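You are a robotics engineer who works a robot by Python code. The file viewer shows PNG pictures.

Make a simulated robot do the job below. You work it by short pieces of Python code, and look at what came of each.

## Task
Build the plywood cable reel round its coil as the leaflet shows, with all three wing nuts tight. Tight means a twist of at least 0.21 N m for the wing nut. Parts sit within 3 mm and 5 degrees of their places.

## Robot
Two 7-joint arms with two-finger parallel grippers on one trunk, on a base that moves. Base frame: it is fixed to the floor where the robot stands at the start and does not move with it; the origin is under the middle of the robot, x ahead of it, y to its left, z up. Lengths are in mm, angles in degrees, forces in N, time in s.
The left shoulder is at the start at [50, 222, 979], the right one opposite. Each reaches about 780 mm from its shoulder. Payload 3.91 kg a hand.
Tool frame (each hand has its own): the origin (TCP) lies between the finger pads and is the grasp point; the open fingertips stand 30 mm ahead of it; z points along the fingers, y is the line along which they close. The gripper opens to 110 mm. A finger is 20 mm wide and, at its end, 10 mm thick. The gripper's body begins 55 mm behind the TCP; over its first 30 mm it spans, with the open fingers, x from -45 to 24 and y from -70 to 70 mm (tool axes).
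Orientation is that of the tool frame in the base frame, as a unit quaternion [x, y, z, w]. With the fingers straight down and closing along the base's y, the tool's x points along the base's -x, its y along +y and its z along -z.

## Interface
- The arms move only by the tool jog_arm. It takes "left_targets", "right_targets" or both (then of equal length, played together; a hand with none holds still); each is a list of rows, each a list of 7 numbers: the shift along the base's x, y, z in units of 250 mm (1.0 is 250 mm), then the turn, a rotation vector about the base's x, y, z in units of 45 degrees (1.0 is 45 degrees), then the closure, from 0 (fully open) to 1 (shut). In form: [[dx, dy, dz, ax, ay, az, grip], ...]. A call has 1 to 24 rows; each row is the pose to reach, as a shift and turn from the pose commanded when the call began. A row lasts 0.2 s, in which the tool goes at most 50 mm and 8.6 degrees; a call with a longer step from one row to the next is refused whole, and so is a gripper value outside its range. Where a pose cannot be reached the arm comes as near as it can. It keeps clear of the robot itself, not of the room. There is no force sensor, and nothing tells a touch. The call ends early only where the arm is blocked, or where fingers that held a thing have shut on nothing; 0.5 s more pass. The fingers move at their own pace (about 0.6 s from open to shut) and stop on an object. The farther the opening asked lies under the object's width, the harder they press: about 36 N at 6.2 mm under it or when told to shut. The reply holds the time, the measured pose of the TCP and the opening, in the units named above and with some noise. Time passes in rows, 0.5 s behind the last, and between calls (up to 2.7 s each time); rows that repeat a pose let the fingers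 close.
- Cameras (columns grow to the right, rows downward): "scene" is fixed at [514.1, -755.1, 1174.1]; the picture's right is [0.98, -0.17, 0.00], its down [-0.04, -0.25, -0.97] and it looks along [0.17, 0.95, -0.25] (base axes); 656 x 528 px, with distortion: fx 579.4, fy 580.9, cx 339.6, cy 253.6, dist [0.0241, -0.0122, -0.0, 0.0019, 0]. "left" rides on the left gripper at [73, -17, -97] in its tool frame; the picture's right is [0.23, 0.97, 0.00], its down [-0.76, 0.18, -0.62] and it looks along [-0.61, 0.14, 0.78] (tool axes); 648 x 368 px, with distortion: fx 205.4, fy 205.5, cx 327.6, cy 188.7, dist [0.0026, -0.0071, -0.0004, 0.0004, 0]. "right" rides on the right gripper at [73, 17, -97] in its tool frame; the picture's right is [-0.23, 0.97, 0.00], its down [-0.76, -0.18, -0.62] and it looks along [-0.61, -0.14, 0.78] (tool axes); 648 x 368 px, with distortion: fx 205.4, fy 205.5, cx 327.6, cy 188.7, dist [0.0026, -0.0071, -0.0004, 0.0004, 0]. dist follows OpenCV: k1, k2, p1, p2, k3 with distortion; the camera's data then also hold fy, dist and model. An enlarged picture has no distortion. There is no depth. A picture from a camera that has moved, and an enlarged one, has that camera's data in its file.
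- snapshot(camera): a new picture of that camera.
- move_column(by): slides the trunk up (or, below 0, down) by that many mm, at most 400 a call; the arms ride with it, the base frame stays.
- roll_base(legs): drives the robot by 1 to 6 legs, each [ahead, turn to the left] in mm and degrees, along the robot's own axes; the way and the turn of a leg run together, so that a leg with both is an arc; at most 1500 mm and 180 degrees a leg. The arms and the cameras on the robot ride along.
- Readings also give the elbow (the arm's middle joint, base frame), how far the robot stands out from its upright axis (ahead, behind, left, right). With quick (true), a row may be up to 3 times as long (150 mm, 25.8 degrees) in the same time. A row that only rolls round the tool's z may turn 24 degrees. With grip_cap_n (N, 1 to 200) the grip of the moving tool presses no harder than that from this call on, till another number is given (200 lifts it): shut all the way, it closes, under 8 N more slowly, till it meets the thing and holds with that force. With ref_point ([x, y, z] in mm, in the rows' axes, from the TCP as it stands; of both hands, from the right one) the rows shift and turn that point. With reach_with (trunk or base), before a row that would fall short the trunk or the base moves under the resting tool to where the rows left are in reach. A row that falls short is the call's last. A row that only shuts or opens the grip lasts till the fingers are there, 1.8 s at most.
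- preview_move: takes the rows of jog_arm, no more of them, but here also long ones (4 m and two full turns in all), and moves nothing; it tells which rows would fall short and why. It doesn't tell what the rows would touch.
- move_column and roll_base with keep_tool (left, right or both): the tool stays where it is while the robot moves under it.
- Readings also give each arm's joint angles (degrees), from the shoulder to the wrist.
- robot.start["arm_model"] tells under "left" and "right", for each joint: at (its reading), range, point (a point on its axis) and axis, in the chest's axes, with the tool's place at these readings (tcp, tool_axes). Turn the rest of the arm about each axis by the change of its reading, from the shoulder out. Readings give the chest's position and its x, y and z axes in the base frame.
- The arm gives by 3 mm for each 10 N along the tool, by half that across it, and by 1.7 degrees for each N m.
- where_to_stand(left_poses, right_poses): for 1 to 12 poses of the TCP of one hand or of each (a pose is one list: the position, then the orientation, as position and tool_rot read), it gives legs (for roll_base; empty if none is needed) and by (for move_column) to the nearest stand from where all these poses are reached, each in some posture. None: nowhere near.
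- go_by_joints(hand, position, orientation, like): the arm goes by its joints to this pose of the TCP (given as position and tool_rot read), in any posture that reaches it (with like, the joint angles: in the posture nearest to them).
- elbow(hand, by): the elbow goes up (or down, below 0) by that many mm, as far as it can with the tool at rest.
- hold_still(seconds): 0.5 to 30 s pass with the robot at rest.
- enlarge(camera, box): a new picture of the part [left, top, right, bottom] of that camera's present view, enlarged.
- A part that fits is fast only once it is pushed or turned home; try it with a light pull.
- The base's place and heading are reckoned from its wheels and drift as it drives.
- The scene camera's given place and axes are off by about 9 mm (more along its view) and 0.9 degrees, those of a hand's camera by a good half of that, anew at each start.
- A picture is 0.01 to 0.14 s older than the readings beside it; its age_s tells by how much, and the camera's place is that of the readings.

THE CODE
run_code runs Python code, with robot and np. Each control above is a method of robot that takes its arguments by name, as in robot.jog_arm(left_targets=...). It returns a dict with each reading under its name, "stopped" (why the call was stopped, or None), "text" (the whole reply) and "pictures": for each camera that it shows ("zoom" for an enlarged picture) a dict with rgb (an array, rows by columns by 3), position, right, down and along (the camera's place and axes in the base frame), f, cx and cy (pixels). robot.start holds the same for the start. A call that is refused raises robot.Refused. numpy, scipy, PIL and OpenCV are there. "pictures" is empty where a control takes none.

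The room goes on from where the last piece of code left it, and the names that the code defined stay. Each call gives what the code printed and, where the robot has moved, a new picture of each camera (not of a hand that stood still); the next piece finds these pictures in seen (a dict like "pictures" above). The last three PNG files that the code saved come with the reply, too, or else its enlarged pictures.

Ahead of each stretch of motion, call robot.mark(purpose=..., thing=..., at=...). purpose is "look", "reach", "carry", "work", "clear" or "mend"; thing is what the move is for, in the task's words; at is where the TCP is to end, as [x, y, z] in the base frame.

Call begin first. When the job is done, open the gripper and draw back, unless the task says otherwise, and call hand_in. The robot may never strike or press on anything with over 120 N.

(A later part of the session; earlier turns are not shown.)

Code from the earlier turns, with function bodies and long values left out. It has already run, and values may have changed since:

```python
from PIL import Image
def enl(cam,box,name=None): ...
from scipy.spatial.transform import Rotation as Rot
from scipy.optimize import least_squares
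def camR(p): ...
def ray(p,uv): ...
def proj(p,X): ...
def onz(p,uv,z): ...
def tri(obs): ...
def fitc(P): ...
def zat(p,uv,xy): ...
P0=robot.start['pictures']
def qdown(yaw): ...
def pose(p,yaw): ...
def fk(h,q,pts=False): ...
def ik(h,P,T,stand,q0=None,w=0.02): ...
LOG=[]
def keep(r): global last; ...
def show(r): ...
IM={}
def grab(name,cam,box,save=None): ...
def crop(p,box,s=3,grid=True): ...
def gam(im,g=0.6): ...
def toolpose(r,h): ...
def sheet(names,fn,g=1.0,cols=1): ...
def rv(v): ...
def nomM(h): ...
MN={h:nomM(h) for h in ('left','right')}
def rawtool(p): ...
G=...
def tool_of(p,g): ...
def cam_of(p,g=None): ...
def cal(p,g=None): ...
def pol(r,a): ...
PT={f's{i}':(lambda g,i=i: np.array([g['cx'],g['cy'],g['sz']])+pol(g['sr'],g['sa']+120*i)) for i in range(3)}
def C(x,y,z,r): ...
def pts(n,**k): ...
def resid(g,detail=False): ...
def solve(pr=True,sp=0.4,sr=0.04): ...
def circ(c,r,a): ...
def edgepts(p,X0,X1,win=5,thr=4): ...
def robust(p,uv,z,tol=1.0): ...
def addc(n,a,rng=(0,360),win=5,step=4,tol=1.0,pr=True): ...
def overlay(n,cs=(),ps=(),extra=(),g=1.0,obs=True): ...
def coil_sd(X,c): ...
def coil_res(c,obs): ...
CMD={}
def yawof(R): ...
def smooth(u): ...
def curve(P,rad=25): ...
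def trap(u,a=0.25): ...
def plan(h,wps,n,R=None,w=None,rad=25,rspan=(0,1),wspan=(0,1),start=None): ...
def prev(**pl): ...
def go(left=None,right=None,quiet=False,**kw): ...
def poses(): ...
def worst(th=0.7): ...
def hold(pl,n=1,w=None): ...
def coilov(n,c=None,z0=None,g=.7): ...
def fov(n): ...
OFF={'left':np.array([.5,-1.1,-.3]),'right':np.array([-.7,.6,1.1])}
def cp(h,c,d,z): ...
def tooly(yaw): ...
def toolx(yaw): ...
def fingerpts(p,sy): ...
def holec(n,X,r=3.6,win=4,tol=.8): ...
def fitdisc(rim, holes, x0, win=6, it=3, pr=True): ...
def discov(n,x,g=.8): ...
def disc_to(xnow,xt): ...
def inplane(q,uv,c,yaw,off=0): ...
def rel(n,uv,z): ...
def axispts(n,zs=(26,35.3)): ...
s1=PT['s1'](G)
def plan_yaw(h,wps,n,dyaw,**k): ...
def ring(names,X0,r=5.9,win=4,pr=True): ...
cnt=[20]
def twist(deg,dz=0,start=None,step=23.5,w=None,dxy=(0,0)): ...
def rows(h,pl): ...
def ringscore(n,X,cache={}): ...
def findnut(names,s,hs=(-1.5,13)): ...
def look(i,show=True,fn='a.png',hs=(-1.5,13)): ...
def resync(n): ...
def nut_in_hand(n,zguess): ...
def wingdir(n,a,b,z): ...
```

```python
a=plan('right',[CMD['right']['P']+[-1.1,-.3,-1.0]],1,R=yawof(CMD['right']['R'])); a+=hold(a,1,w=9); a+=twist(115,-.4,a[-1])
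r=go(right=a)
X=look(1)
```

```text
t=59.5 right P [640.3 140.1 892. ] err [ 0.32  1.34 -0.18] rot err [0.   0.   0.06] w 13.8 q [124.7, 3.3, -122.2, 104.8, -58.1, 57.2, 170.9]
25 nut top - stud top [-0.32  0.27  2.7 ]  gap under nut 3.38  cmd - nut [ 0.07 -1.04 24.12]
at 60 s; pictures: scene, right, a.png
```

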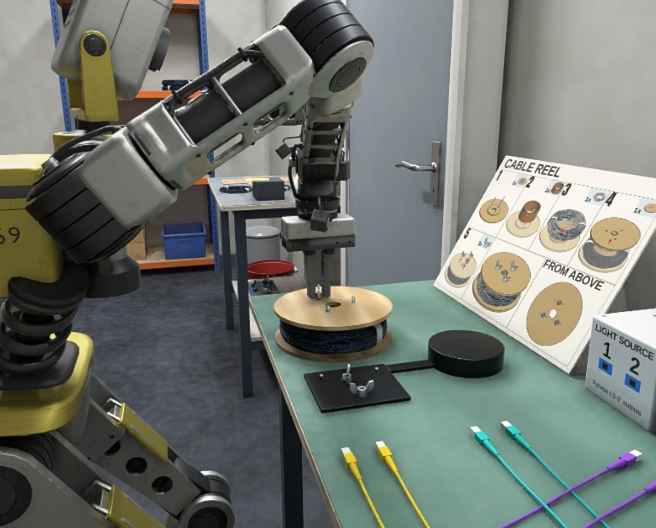

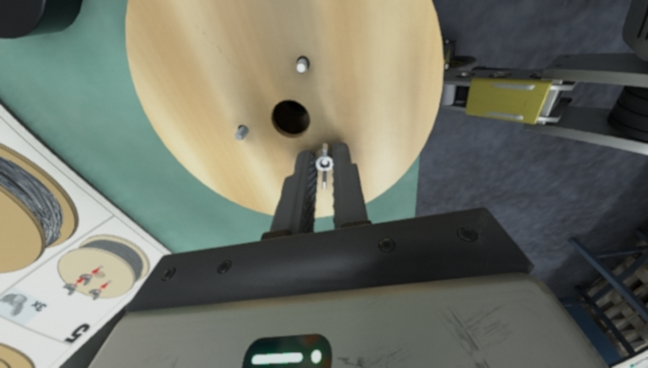

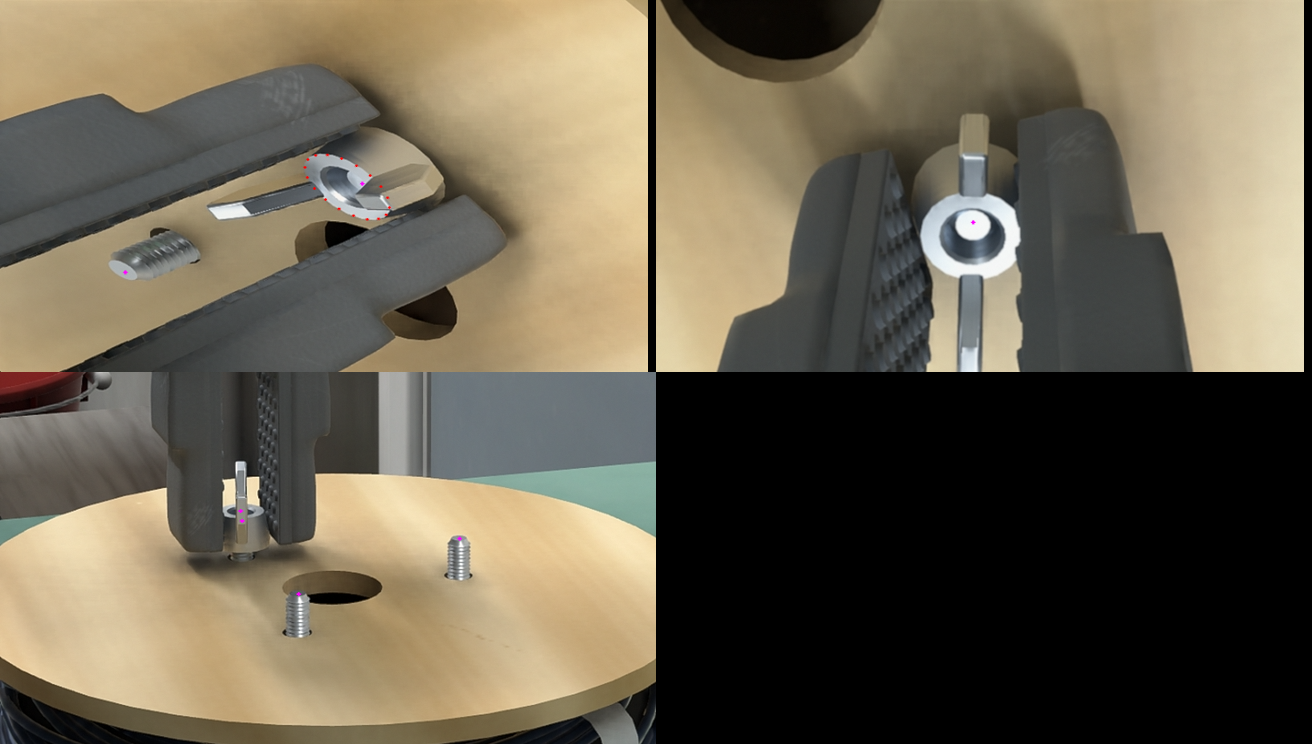

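```python
def regrip(deg,dxy=(0,0),dz=0,wo=41,wc=9):
    a=hold(CMD['right'],1,w=wo); a+=twist(-deg,dz,a[-1],dxy=dxy); a+=hold(a,1,w=wc)
    return go(right=a)
r=regrip(348,dxy=(.2,0))
if not r['stopped'] and r['right_width']<16:
    r=go(right=twist(348,-348/360))
X=look(1)
```

```text
t=64.5 right P [639.4 140.  891.4] err [-0.78  1.24 -0.78] rot err [ 0.08 -0.08 -0.18] w 13.8 q [98.7, 12.7, -96.3, 105.2, -83.1, 83.4, -167.1]
t=68.1 right P [639.  140.3 891.5] err [-1.18  1.54  0.29] rot err [-0.25  0.07 -0.1 ] w 13.8 q [124.0, 3.5, -121.7, 104.7, -58.8, 57.8, 171.5]
26 nut top - stud top [-0.68  0.95  1.7 ]  gap under nut 2.38  cmd - nut [ 0.63 -1.72 24.15]
at 68 s; pictures: scene, a.png
```

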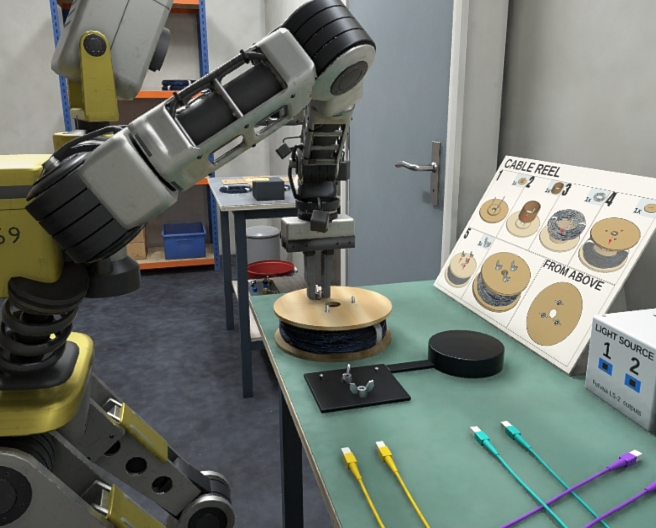

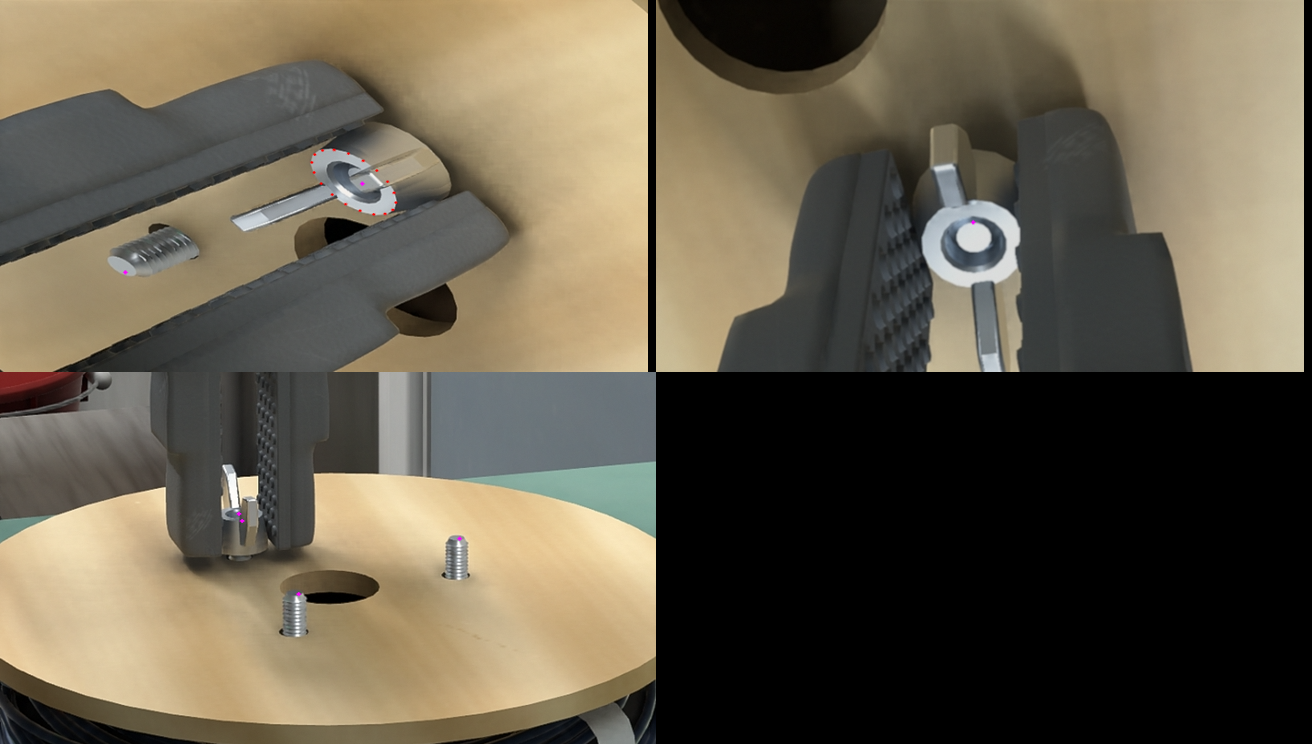

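```python
r=regrip(348,dxy=(.2,-.2),dz=.4)
if not r['stopped'] and r['right_width']<16:
    r=go(right=twist(348,-348/360))
X=look(1)
```

```text
t=73.5 right P [639.2 139.8 891.9] err [-1.18  1.24  0.29] rot err [0.17 0.15 0.15] w 13.8 q [98.1, 12.7, -95.7, 104.9, -83.1, 84.1, -167.4]
t=76.9 right P [639. 140. 891.] err [-1.38  1.44  0.36] rot err [-0.49 -0.03 -0.1 ] w 13.7 q [123.0, 3.9, -120.8, 104.7, -60.2, 58.9, 172.2]
27 nut top - stud top [-0.7   0.67  0.71]  gap under nut 1.39  cmd - nut [ 0.85 -1.64 24.58]
at 77 s; pictures: scene, a.png
```

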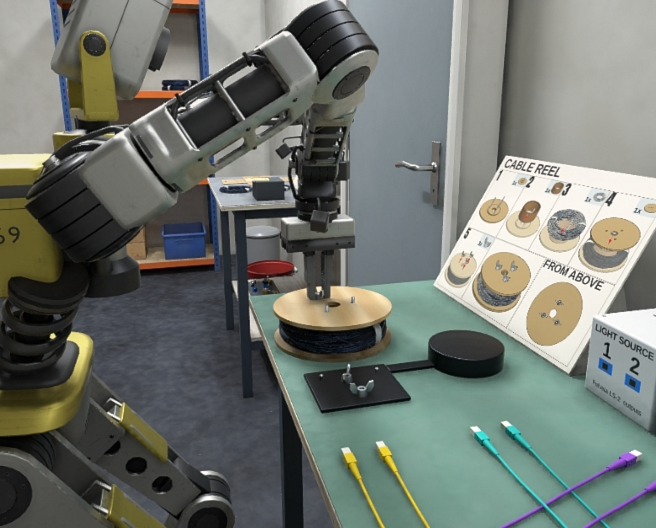

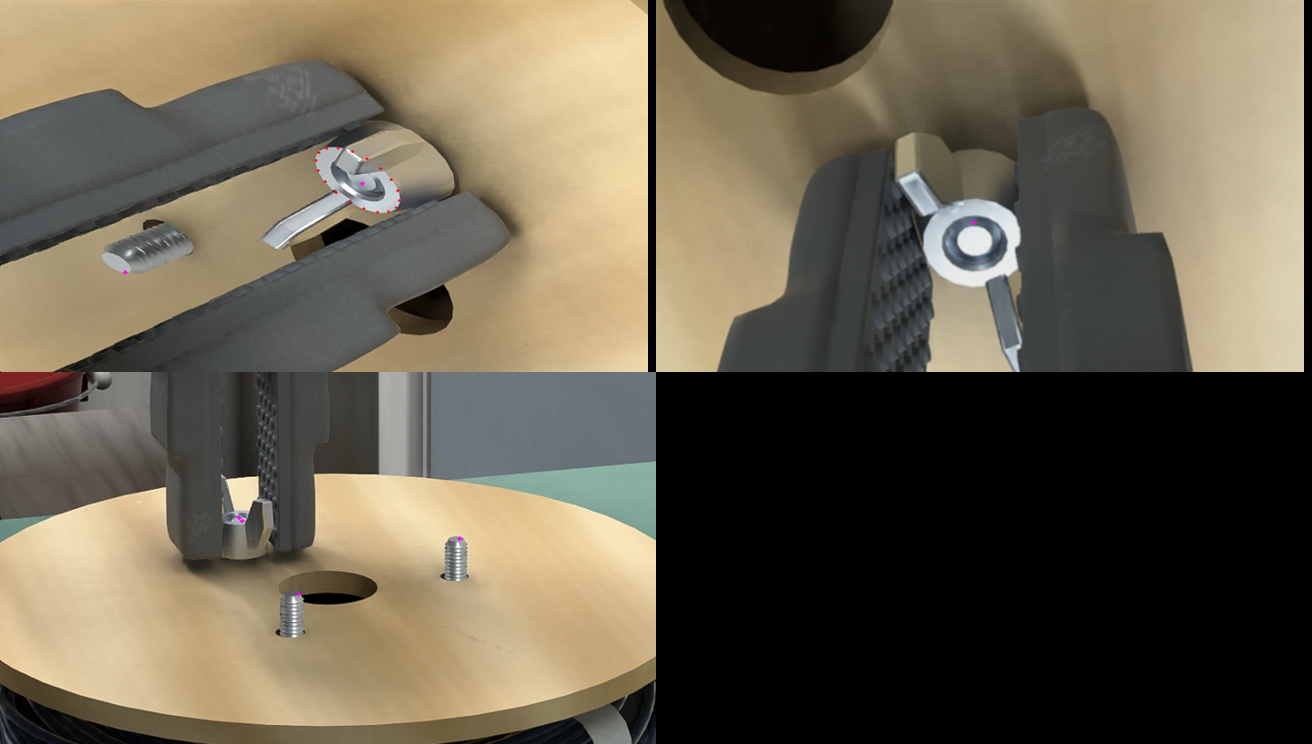

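```python
REEL=dict(c=np.array([G['ux'],G['uy']]))
def reel(X=None,i=None):
    cnt[0]+=1; n=f'sw{cnt[0]}'; grab(n,'scene',[262,265,404,379]); q=cal(n); a=np.arange(0,360,3.); c=REEL['c']
    for win in (12,3):
        c3=np.r_[c,G['uz']]; uv=edgepts(q,circ(c3,95,a),circ(c3,95,a+.1),win); Xs=np.array([onz(q,u,G['uz'])[:2] for u in uv])
        c=least_squares(lambda c:np.linalg.norm(Xs-c,axis=1)-95,c,loss='cauchy',f_scale=1. if win>5 else .3).x
    REEL['c']=c; msg=f'reel centre {c}'
    if X is not None:
        d=X[:2]-c; REEL['a']=(np.degrees(np.arctan2(d[1],d[0]))-120*i+180)%360-180; msg+=f" angle {REEL['a']:.1f} r {np.linalg.norm(d):.1f}"
    print(msg)
reel(X,1)
r=regrip(348,dxy=(.3,-.3),dz=.3)
if not r['stopped'] and r['right_width']<17:
    r=go(right=twist(345,-345/360))
X=look(1); reel(X,1)
```

```text
reel centre [658.14 111.31] angle 2.8 r 34.4
t=82.0 right P [639.5 139.8 891.8] err [-1.18  1.54  0.86] rot err [ 0.24 -0.09  0.15] w 13.5 q [98.1, 12.7, -95.6, 105.0, -83.4, 84.2, -167.3]
t=85.4 right P [640.5 138.7 890.4] err [-0.18  0.44  0.42] rot err [-0.24 -0.1   0.07] w 13.0 q [121.4, 5.3, -119.1, 104.8, -62.2, 60.6, 170.0]
29 nut top - stud top [ 0.38 -0.34 -0.25]  gap under nut 0.43  cmd - nut [ 0.07 -0.92 24.88]
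reel centre [658.89 110.11] angle 2.2 r 34.3
at 85 s; pictures: scene, right, a.png
```

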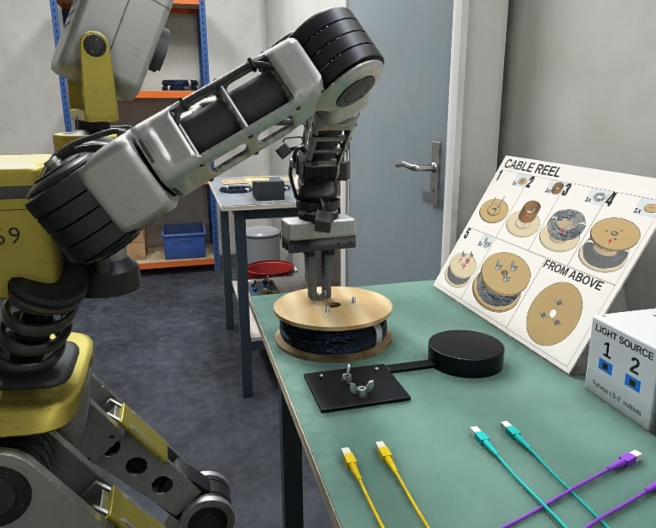

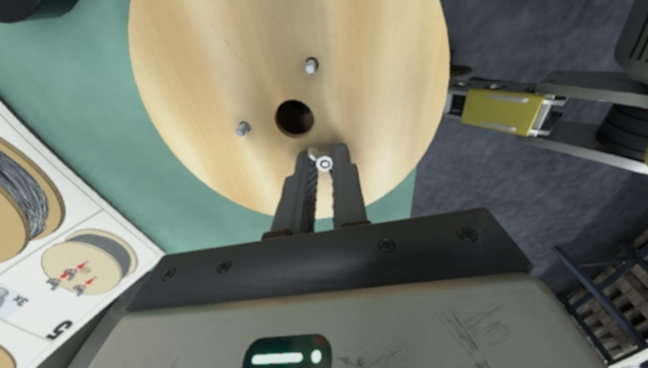

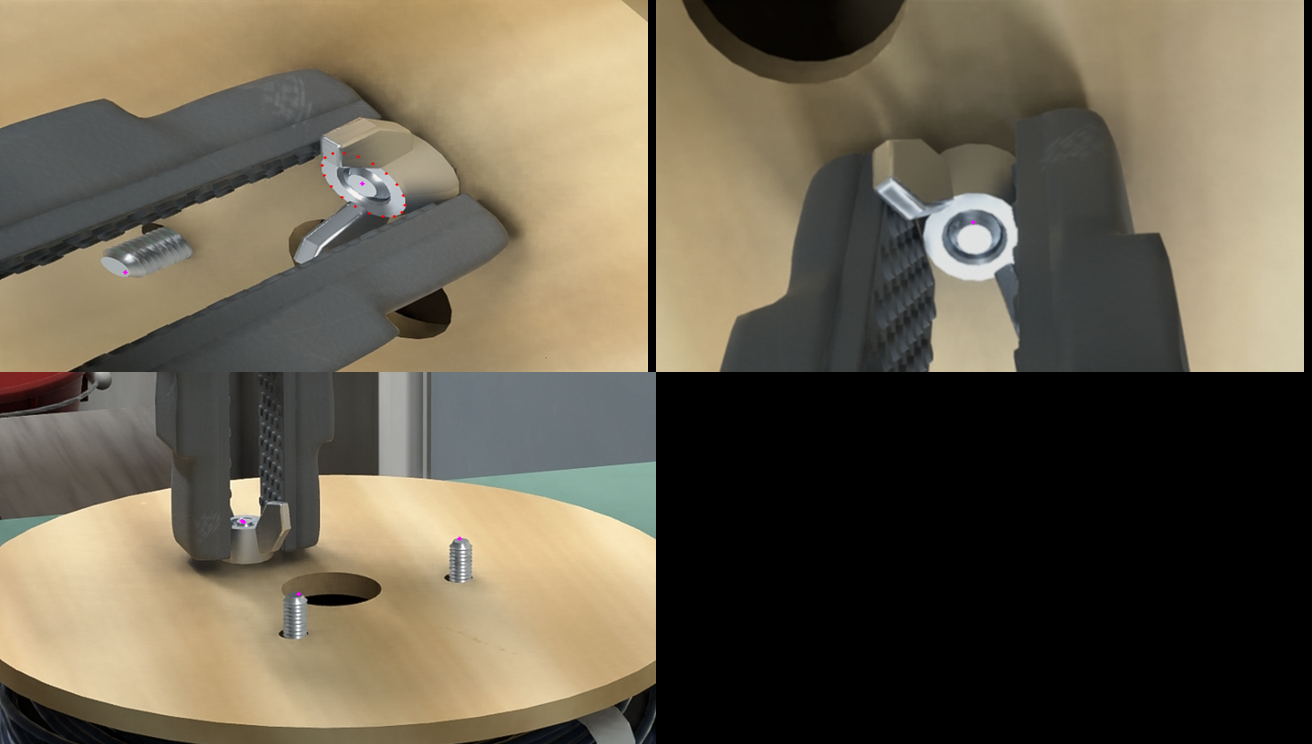

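```python
def lag():
    p=robot.snapshot(camera='right')['pictures']['right']; T=camR(p)@MN['right'][1].T
    a=(Rot.from_matrix(T)*CMD['right']['R'].inv()).as_rotvec(degrees=True)[2]
    b=(Rot.from_quat(last['right_tool_rot'])*CMD['right']['R'].inv()).as_rotvec(degrees=True)[2]
    return (a+b)/2
def step(deg,dz=None,st=23.5):
    c0=REEL['c'].copy()
    r=go(right=twist(deg,-deg/360 if dz is None else dz,step=st),quiet=True); l=lag()
    print(f"yaw {yawof(CMD['right']['R']):.0f} lag {l:.2f} w {r['right_width']} q7 {r['right_joint angles'][6]} err",np.array(r['right_position'])-CMD['right']['P'],end=' '); reel()
    return l,np.linalg.norm(REEL['c']-c0),r
r=regrip(346,dxy=(0,0),dz=0,wc=6)
if not r['stopped'] and r['right_width']<17:
    for d in (70,25,20,20,20,20,20):
        l,m,r=step(d)
        if l>.45 or m>1.5 or r['stopped']: break
X=look(1); reel(X,1)
```

```text
t=90.4 right P [641.1 137.5 890.4] err [ 0.42 -0.76  0.42] rot err [0.17 0.16 0.12] w 13.7 q [97.9, 12.8, -95.8, 104.9, -83.4, 83.9, -168.6]
yaw 16 lag 0.16 w 13.7 q7 -98.7 err [ 0.32 -0.56  0.51] reel centre [658.82 110.11]
yaw -9 lag 0.13 w 13.7 q7 -73.8 err [ 0.32 -0.56  0.48] reel centre [658.82 110.11]
yaw -29 lag -0.07 w 13.7 q7 -53.8 err [ 0.32 -0.56  0.44] reel centre [658.82 110.11]
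yaw -49 lag 0.08 w 13.7 q7 -34.1 err [ 0.32 -0.46  0.49] reel centre [658.82 110.16]
yaw -69 lag 0.03 w 13.7 q7 -14.3 err [ 0.32 -0.36  0.45] reel centre [658.81 110.25]
yaw -89 lag -0.11 w 13.7 q7 5.4 err [ 0.42 -0.36  0.5 ] reel centre [658.81 110.25]
yaw -109 lag 0.15 w 13.7 q7 24.9 err [ 0.42 -0.36  0.46] reel centre [658.8  110.25]
38 nut top - stud top [ 0.31 -0.31 -0.79]  gap under nut -0.11  cmd - nut [ 0.14 -0.96 24.88]
reel centre [658.8  110.25] angle 2.2 r 34.2
at 96 s; pictures: scene, right, a.png
```

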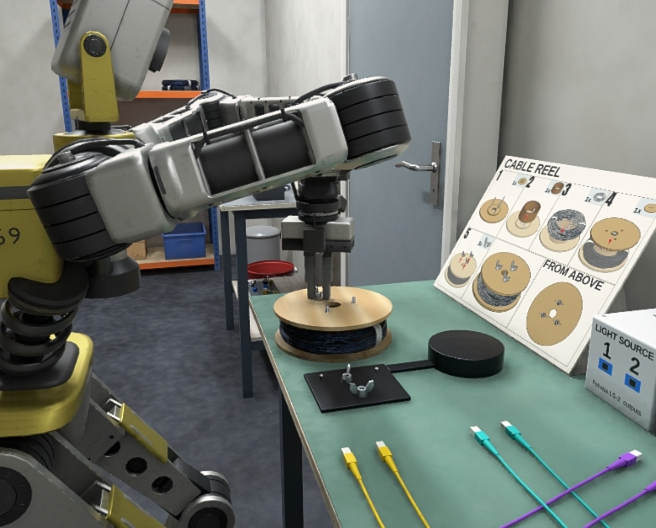

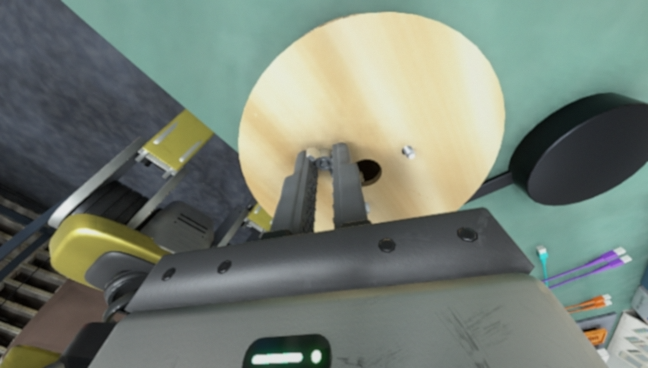

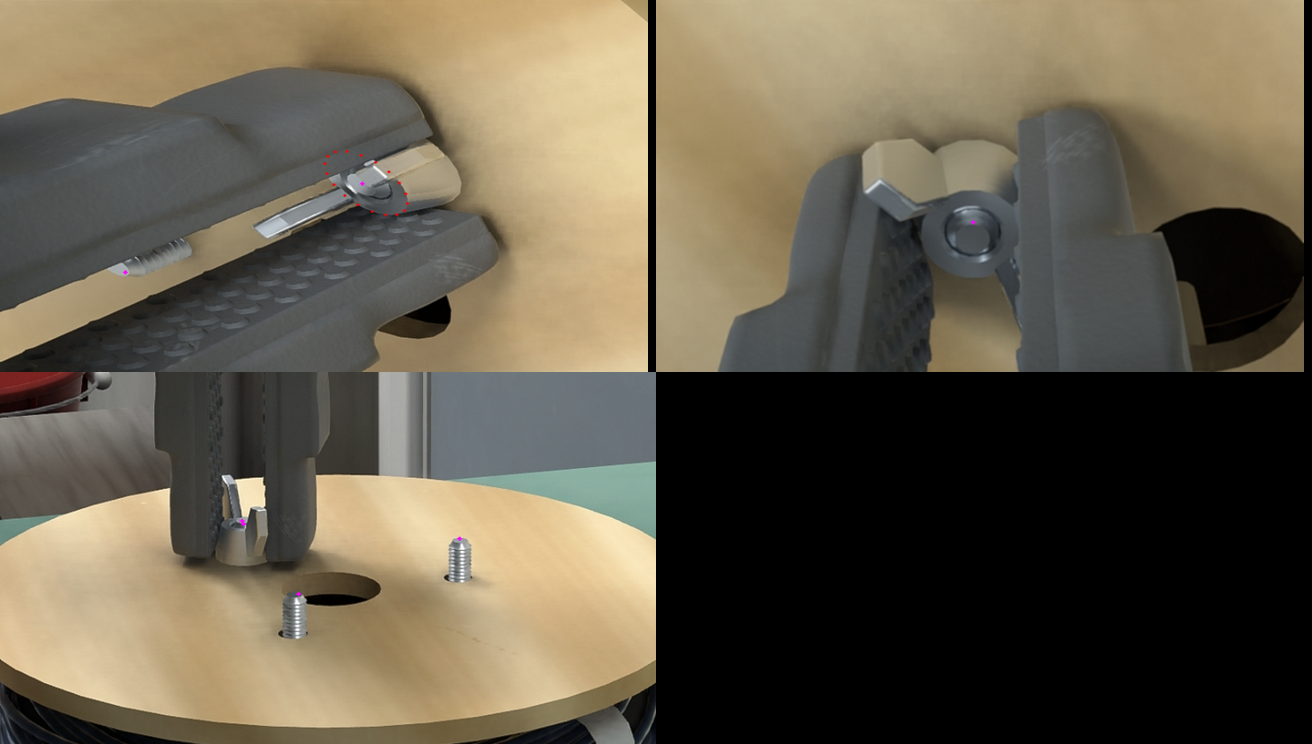

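```python
for d in (20,20,20,20,20,20,20):
    l,m,r=step(d)
    if l>.45 or m>1.5 or r['stopped']: break
X=look(1,hs=(-3,2)); reel(X,1)
```

```text
yaw -129 lag -0.08 w 13.7 q7 44.8 err [ 0.42 -0.36  0.51] reel centre [658.81 110.24]
yaw -149 lag -0.04 w 13.7 q7 64.1 err [-0.38  0.54 -0.43] reel centre [658.8  110.24]
yaw -169 lag -0.09 w 13.7 q7 83.7 err [-0.38  0.54 -0.38] reel centre [658.79 110.21]
yaw 171 lag -0.16 w 13.7 q7 103.4 err [-0.38  0.54 -0.42] reel centre [658.78 110.19]
yaw 151 lag 0.50 w 13.7 q7 122.1 err [-0.48  0.44 -0.36] reel centre [658.77 110.15]
45 nut top - stud top [ 0.15 -1.5  -1.73]  gap under nut -1.05  cmd - nut [ 0.3   0.23 25.54]
reel centre [658.77 110.15] angle 3.4 r 33.4
at 99 s; pictures: scene, right, a.png
```

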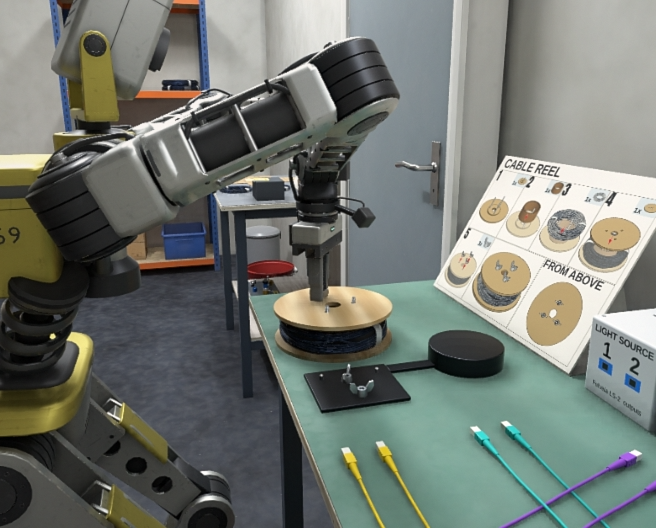

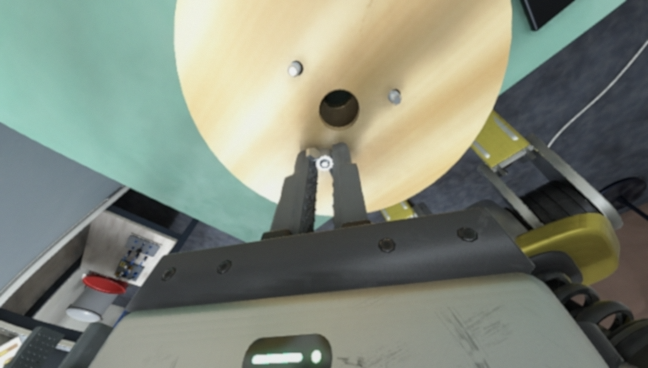

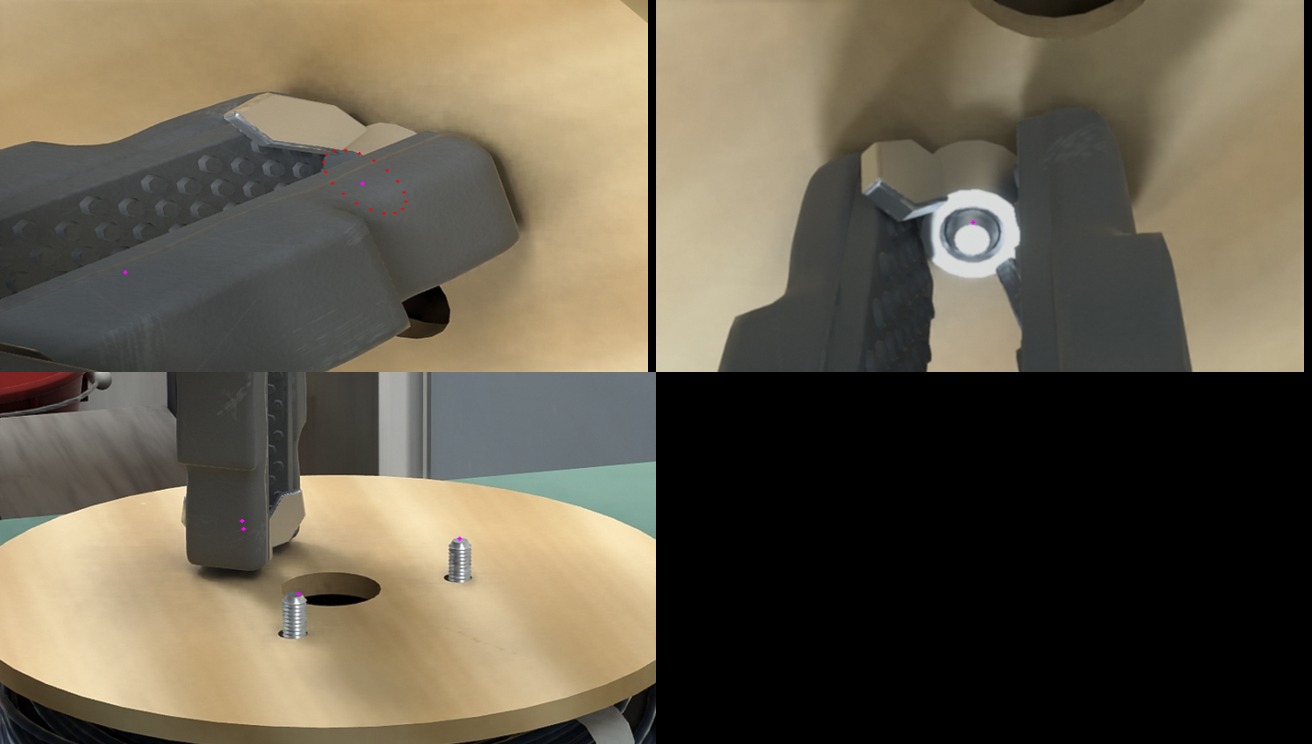

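```python
l,m,r=step(7,dz=-.5)
X=look(1,hs=(-2,0))
```

```text
yaw 144 lag 0.58 w 13.8 q7 128.7 err [-0.48  0.44  0.14] reel centre [658.77 110.14]
48 nut top - stud top [ 0.21 -0.24 -0.97]  gap under nut -0.29  cmd - nut [ 0.24 -1.03 24.29]
at 100 s; pictures: scene, right, a.png
```

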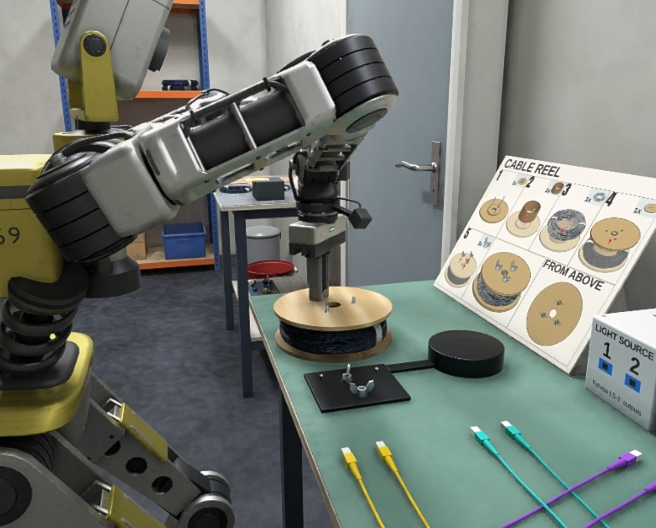

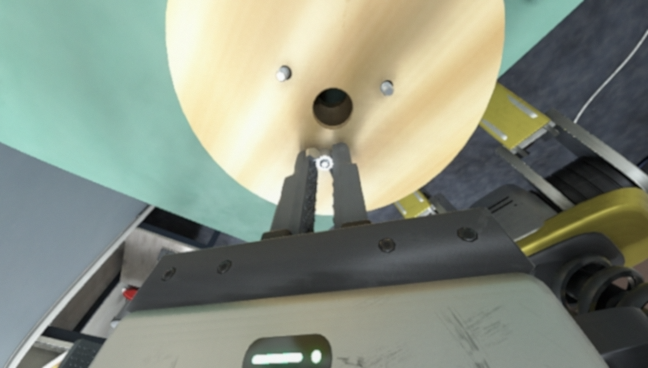

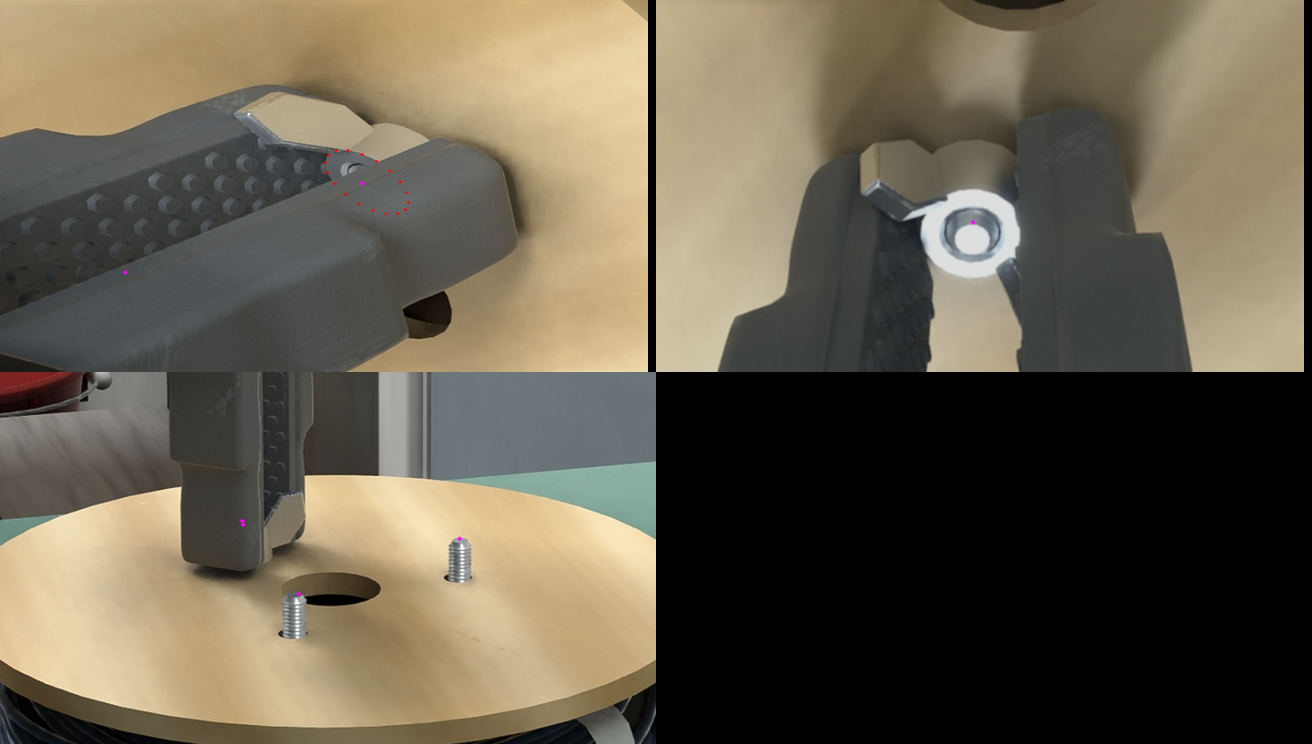

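```python
def fklag(e):
    P,T=fk('right',e['right_joint angles']); Rc=np.array(e['chest axes']).T; T=Rc@T
    return (Rot.from_matrix(T)*e['cmd']['right']['R'].inv()).as_rotvec(degrees=True), Rc@P+e['chest position']-e['cmd']['right']['P']
def hist(n):
    for e in LOG[-n:]:
        c=e['cmd']['right']; print(round(yawof(c['R'])),'fk',*fklag(e),'read',(Rot.from_quat(e['right_tool_rot'])*c['R'].inv()).as_rotvec(degrees=True),e['right_width'])
hist(20)
```

```text
85 fk [ 0.22 -0.16 -0.04] [-0.47 -0.69 -0.66] read [ 0.08 -0.08 -0.18] 13.8
97 fk [-0.14  0.07 -0.22] [ 0.42  0.75 -1.19] read [-0.25  0.07 -0.1 ] 13.8
85 fk [0.09 0.24 0.05] [ 0.29  0.09 -1.25] read [0.17 0.15 0.15] 13.8
97 fk [-0.4  -0.07 -0.02] [ 0.02  0.67 -1.12] read [-0.49 -0.03 -0.1 ] 13.7
85 fk [ 0.12 -0.07  0.09] [ 0.37  0.48 -0.69] read [ 0.24 -0.09  0.15] 13.5
100 fk [-0.14 -0.04 -0.02] [ 0.98 -0.29 -0.07] read [-0.24 -0.1   0.07] 13.0
86 fk [0.22 0.18 0.17] [ 0.76  0.3  -1.26] read [0.17 0.16 0.12] 13.7
16 fk [0.03 0.05 0.06] [ 0.81  0.16 -1.39] read [0.11 0.02 0.24] 13.7
-9 fk [0.03 0.   0.06] [ 0.99  0.05 -1.3 ] read [ 0.11 -0.01  0.19] 13.7
-29 fk [ 0.1  -0.02 -0.06] [-0.03  1.   -1.55] read [ 0.03  0.11 -0.04] 13.7
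-49 fk [ 0.01 -0.03  0.07] [ 0.13  1.23 -1.41] read [ 0.   -0.    0.07] 13.7
-69 fk [-0.12  0.01  0.15] [-0.1   1.32 -1.42] read [-0.07 -0.09  0.03] 13.7
-89 fk [-0.05  0.04 -0.04] [-0.13  1.47 -0.53] read [-0.08 -0.08 -0.1 ] 13.7
-109 fk [-0.04  0.01  0.17] [ 0.21  1.23 -0.4 ] read [-0.16  0.03  0.2 ] 13.7
-129 fk [ 0.04  0.07 -0.02] [-0.12  1.4  -0.78] read [-0.1   0.21 -0.08] 13.7
-149 fk [-0.07  0.06 -0.03] [0.06 0.39 0.17] read [-0.11 -0.03 -0.  ] 13.7
-169 fk [ 0.09 -0.01 -0.01] [-0.01  1.19  0.73] read [-0.    0.   -0.08] 13.7
171 fk [ 0.01 -0.04 -0.17] [-0.15  1.04  0.49] read [ 0.11 -0.01 -0.26] 13.7
151 fk [ 0.17 -0.13  0.51] [0.07 1.06 0.78] read [ 0.08 -0.14  0.54] 13.7
144 fk [ 0.1  -0.14  0.77] [-0.65  1.23  1.  ] read [ 0.07 -0.14  0.62] 13.8
at 100 s; pictures: none, as the robot has not moved
```

```python
l,m,r=step(5,dz=0); hist(1)
P=CMD['right']['P']
robot.mark(purpose='clear',thing='first wing nut',at=list(P+[0,0,40]))
r=go(right=hold(CMD['right'],1,w=44)); hist(1)
def plan_yaw(h,wps,n,dyaw,rspan=(0,1),**k):
    pl=plan(h,wps,n,**k); c=k.get('start') or CMD[h]
    for i,s in enumerate(pl): s['R']=Rot.from_euler('z',dyaw*trap(((i+1)/n-rspan[0])/(rspan[1]-rspan[0]),.2),degrees=True)*c['R']
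    return pl
OFF['right']=np.array([-.3,0.,.1])
n1=PT['n1'](G); pg=n1+[0,0,26+22]-OFF['right']; dy=(-84.5-yawof(CMD['right']['R']))%360; print(dy)
pr=plan_yaw('right',[P+[0,0,45],[pg[0],pg[1],P[2]+45],pg],14,dy,rad=22,rspan=(.22,.85))
print(prev(right=pr))
robot.mark(purpose='reach',thing='second wing nut',at=list(n1+[0,0,26]))
try:
    r=go(right=pr)
    grab('r50','right',[265,85,395,170]); grab('s50','scene',[315,345,410,405])
    sheet([overlay('r50',[],['n1','n2']+fingerpts(IM['r50'],1)+fingerpts(IM['r50'],-1),g=.7),overlay('s50',[],['n1','n2']+fingerpts(IM['r50'],1)+fingerpts(IM['r50'],-1),g=.7)],'b.png',cols=2)
    X=look(1,hs=(-2,0)); reel(X,1); NUT1=X
except robot.Refused as e: print('refused',e)
```

```text
yaw 139 lag 0.54 w 13.8 q7 133.7 err [-0.68  0.54  0.14] reel centre [658.43 110.05]
139 fk [-0.01 -0.15  0.54] [-0.56  0.81  1.13] read [ 0.11 -0.04  0.54] 13.8
t=100.7 right P [639.9 139.6 888.5] err [-0.78  1.34 -0.16] rot err [ 0.07 -0.15 -0.11] w 43.6 q [115.9, 7.7, -114.1, 105.0, -68.5, 65.5, 134.3]
139 fk [-0.03 -0.22 -0.01] [-0.34  0.9  -0.08] read [ 0.07 -0.15 -0.11] 43.6
136.7536274287125
every row is in reach
refused row 5 steps farther than a row can; nothing moved
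at 101 s; pictures: scene, right, 258_zoom.png
```

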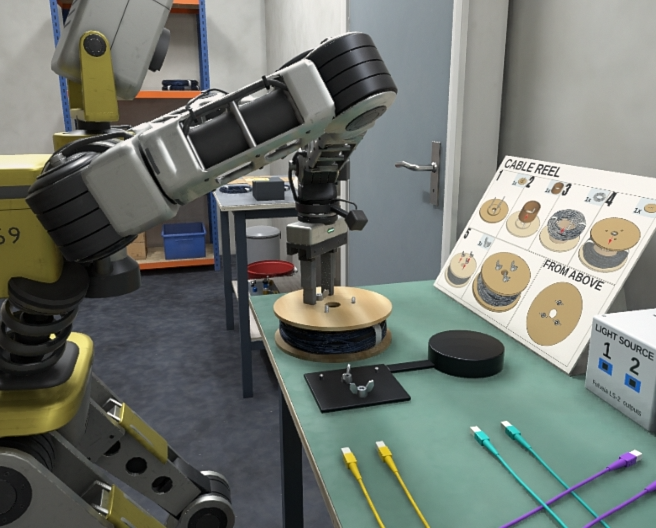

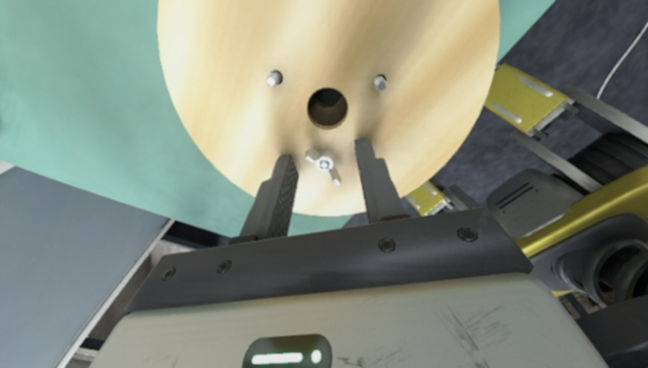

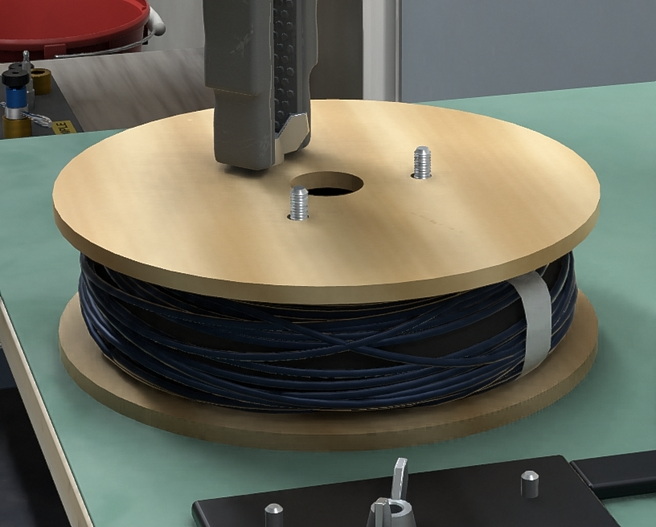

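```python
def plan_yaw(h,wps,n,dyaw,**k):
    pl=plan(h,wps,n,**k); c=k.get('start') or CMD[h]
    for i,s in enumerate(pl): s['R']=Rot.from_euler('z',dyaw*trap((i+1)/n,.05),degrees=True)*c['R']
    return pl
pr=plan_yaw('right',[P+[0,0,45],[pg[0],pg[1],P[2]+45],pg],17,dy,rad=22)
r=go(right=pr)
grab('r50','right',[265,85,395,170]); grab('s50','scene',[315,345,410,405]); cnt[0]=60
sheet([overlay('r50',[],['n1','n2']+fingerpts(IM['r50'],1)+fingerpts(IM['r50'],-1),g=.7),overlay('s50',[],['n1','n2']+fingerpts(IM['r50'],1)+fingerpts(IM['r50'],-1),g=.7)],'b.png',cols=2)
X=look(1,hs=(-2,0)); reel(X,1); NUT1=X
print(nut_in_hand('r50',G['nz']))
grab('l50','left',[28,112,142,185]); IM['l50']['pose']=IM['l19']['pose']; IM['l50']['TP']=IM['l19']['TP']
def stud(i): return np.r_[REEL['c'],G['sz']]+pol(34,REEL['a']+120*i)
sheet([overlay('l50',[],[stud(i) for i in range(3)]),overlay('s61',[],[stud(i) for i in range(3)])],'a.png',cols=2)
```

```text
t=104.6 right P [660.7 -93.2 860.1] err [-0.19  0.88 -1.3 ] rot err [-0.07 -0.25  0.41] w 43.6 q [107.7, 57.5, -114.2, 126.3, -87.9, 77.1, -23.3]
61 nut top - stud top [-0.25  1.77  0.44]  gap under nut 1.12  cmd - nut [  20.91 -235.37   -4.4 ]
reel centre [658.43 109.98] angle 0.5 r 36.3
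(array([660.29, -93.69, 813.5 ]), array([ -0.3,  -0.6, -46.5]), array([-0.5, -0.4, 46.5]))
at 105 s; pictures: scene, right, b.png, a.png
```

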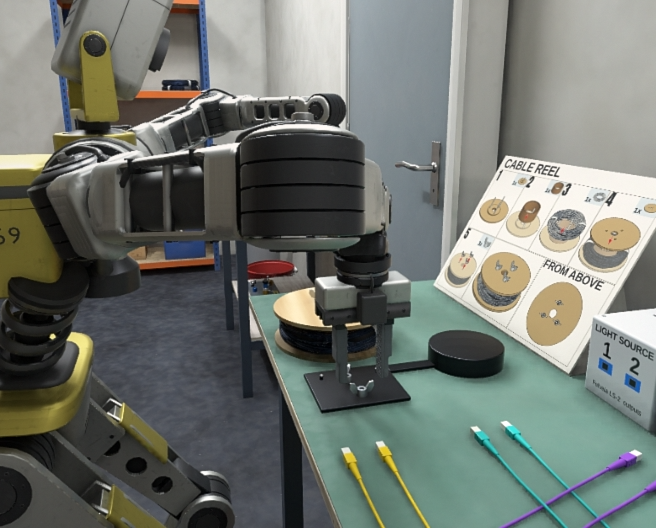

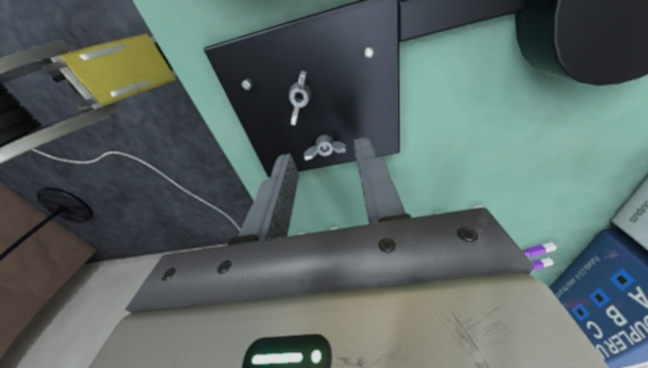

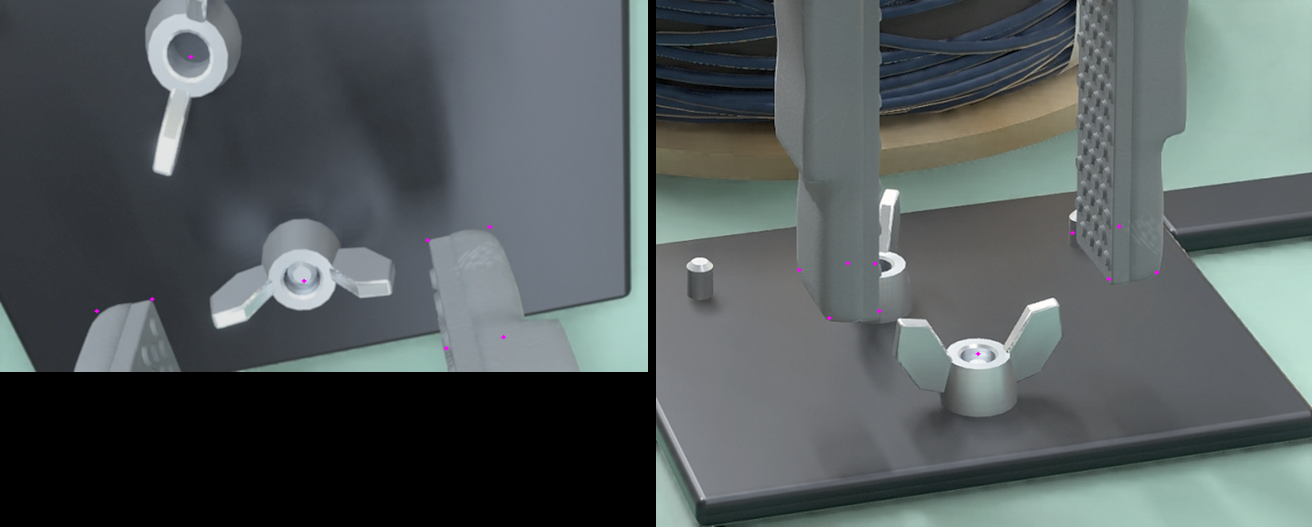

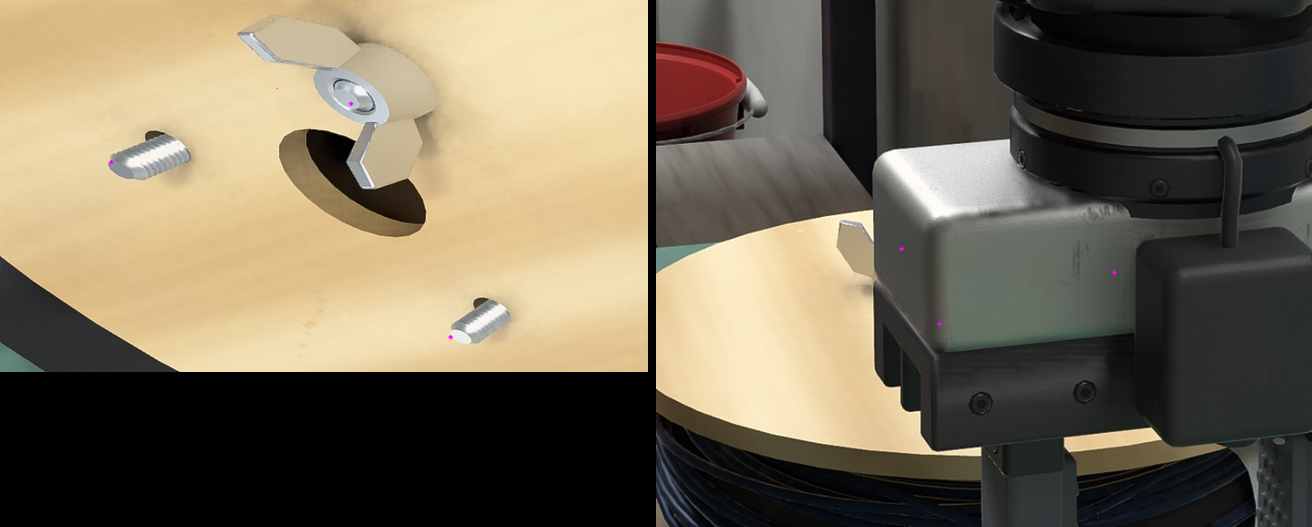

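```python
q=cal('l50'); ST={2:onz(q,(120.5,170),G['sz']),1:onz(q,(348,97),G['sz']),0:onz(q,(460.5,337),G['sz'])}
print(ST,[np.linalg.norm(ST[i]-ST[(i+1)%3]) for i in range(3)],np.mean(list(ST.values()),0))
def look(i,show=True,fn='a.png',hs=(-1.5,13)):
    cnt[0]+=1; k=cnt[0]; s=ST[i]; X0=s+[0,0,4]
    pl_=dict(P0['left']); q=cal('l19'); pl_.update({a:q[a] for a in ('position','right','down','along')}); u=proj(pl_,X0)[0]
    x0=int(np.clip(u[0]-54,0,540)); y0=int(u[1]-30)
    p=grab(f'l{k}','left',[x0,y0,x0+108,y0+61]); p['pose']=IM['l19']['pose']; p['TP']=IM['l19']['TP']
    grab(f's{k}','scene',[280,262,385,330]); grab(f'r{k}','right',[272,125,380,186])
    X=findnut([f'l{k}',f's{k}'],s,hs)
    print(k,f'nut top - stud top',X-s,' to seat',round(X[2]-s[2]+1.0,2),' cmd - nut',CMD['right']['P']-X)
    if show: sheet([overlay(f'l{k}',[(X,5.9)],list(ST.values())),overlay(f'r{k}',[],axispts(f'r{k}',(26.6,))),overlay(f's{k}',[],[X]+list(ST.values()))[100:472]],fn,cols=2)
    return X
d,dt=rel('r50',(302,279),G['nz']); print(d)
tgt=CMD['right']['P']+d+[0,0,26]
a=plan('right',[tgt],4); a+=hold(a,1,w=20)
r=go(right=a,grip_cap_n=30)
grab('r51','right',[272,125,380,186]); print(nut_in_hand('r51',G['nz']))
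if not r['stopped'] and 30<r['right_width']<33:
    robot.mark(purpose='carry',thing='second wing nut to its stud',at=list(ST[0]+[0,0,30]))
    P=CMD['right']['P']; Pt=ST[0]+[0,0,35.3+3.5]-[-.3,.3,.2]
    pr=plan('right',[[P[0],P[1],925],[Pt[0],Pt[1],925],Pt],23,rad=25)
    for i,s in enumerate(pr): s['R']=Rot.from_euler('z',162*trap((i+1-3)/20,.04),degrees=True)*CMD['right']['R']
    t=prev(right=pr); print(t)
    if t.startswith('every row'):
        r=go(right=pr); X=look(0,hs=(9,15))
```

```text
{2: array([643.55,  80.36, 865.35]), 1: array([640.02, 139.93, 865.35]), 0: array([692.99, 112.54, 865.35])} [np.float64(59.627796261151005), np.float64(59.673438217154235), np.float64(58.99050859228917)] [658.85 110.94 865.35]
[ -0.24  -0.67 -46.5 ]
t=106.4 right P [660.6 -93.4 840. ] err [-0.04  1.35 -0.9 ] rot err [-0.08 -0.08  0.18] w 31.5 q [104.9, 57.0, -115.4, 125.9, -91.0, 74.9, -22.6]
(array([660.74, -94.73, 813.5 ]), array([  0.  ,  -1.2 , -26.59]), array([-1.13, -0.15, 26.59]))
every row is in reach
t=111.4 right P [693.6 113.9 904.9] err [0.31 1.66 0.95] rot err [ 0.07 -0.09  0.16] w 31.5 q [101.0, 17.1, -97.8, 98.6, -80.3, 83.9, -171.5]
63 nut top - stud top [-0.16  1.76 12.31]  to seat 13.31  cmd - nut [ 0.46 -2.06 26.29]
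at 111 s; pictures: scene, right, a.png
```

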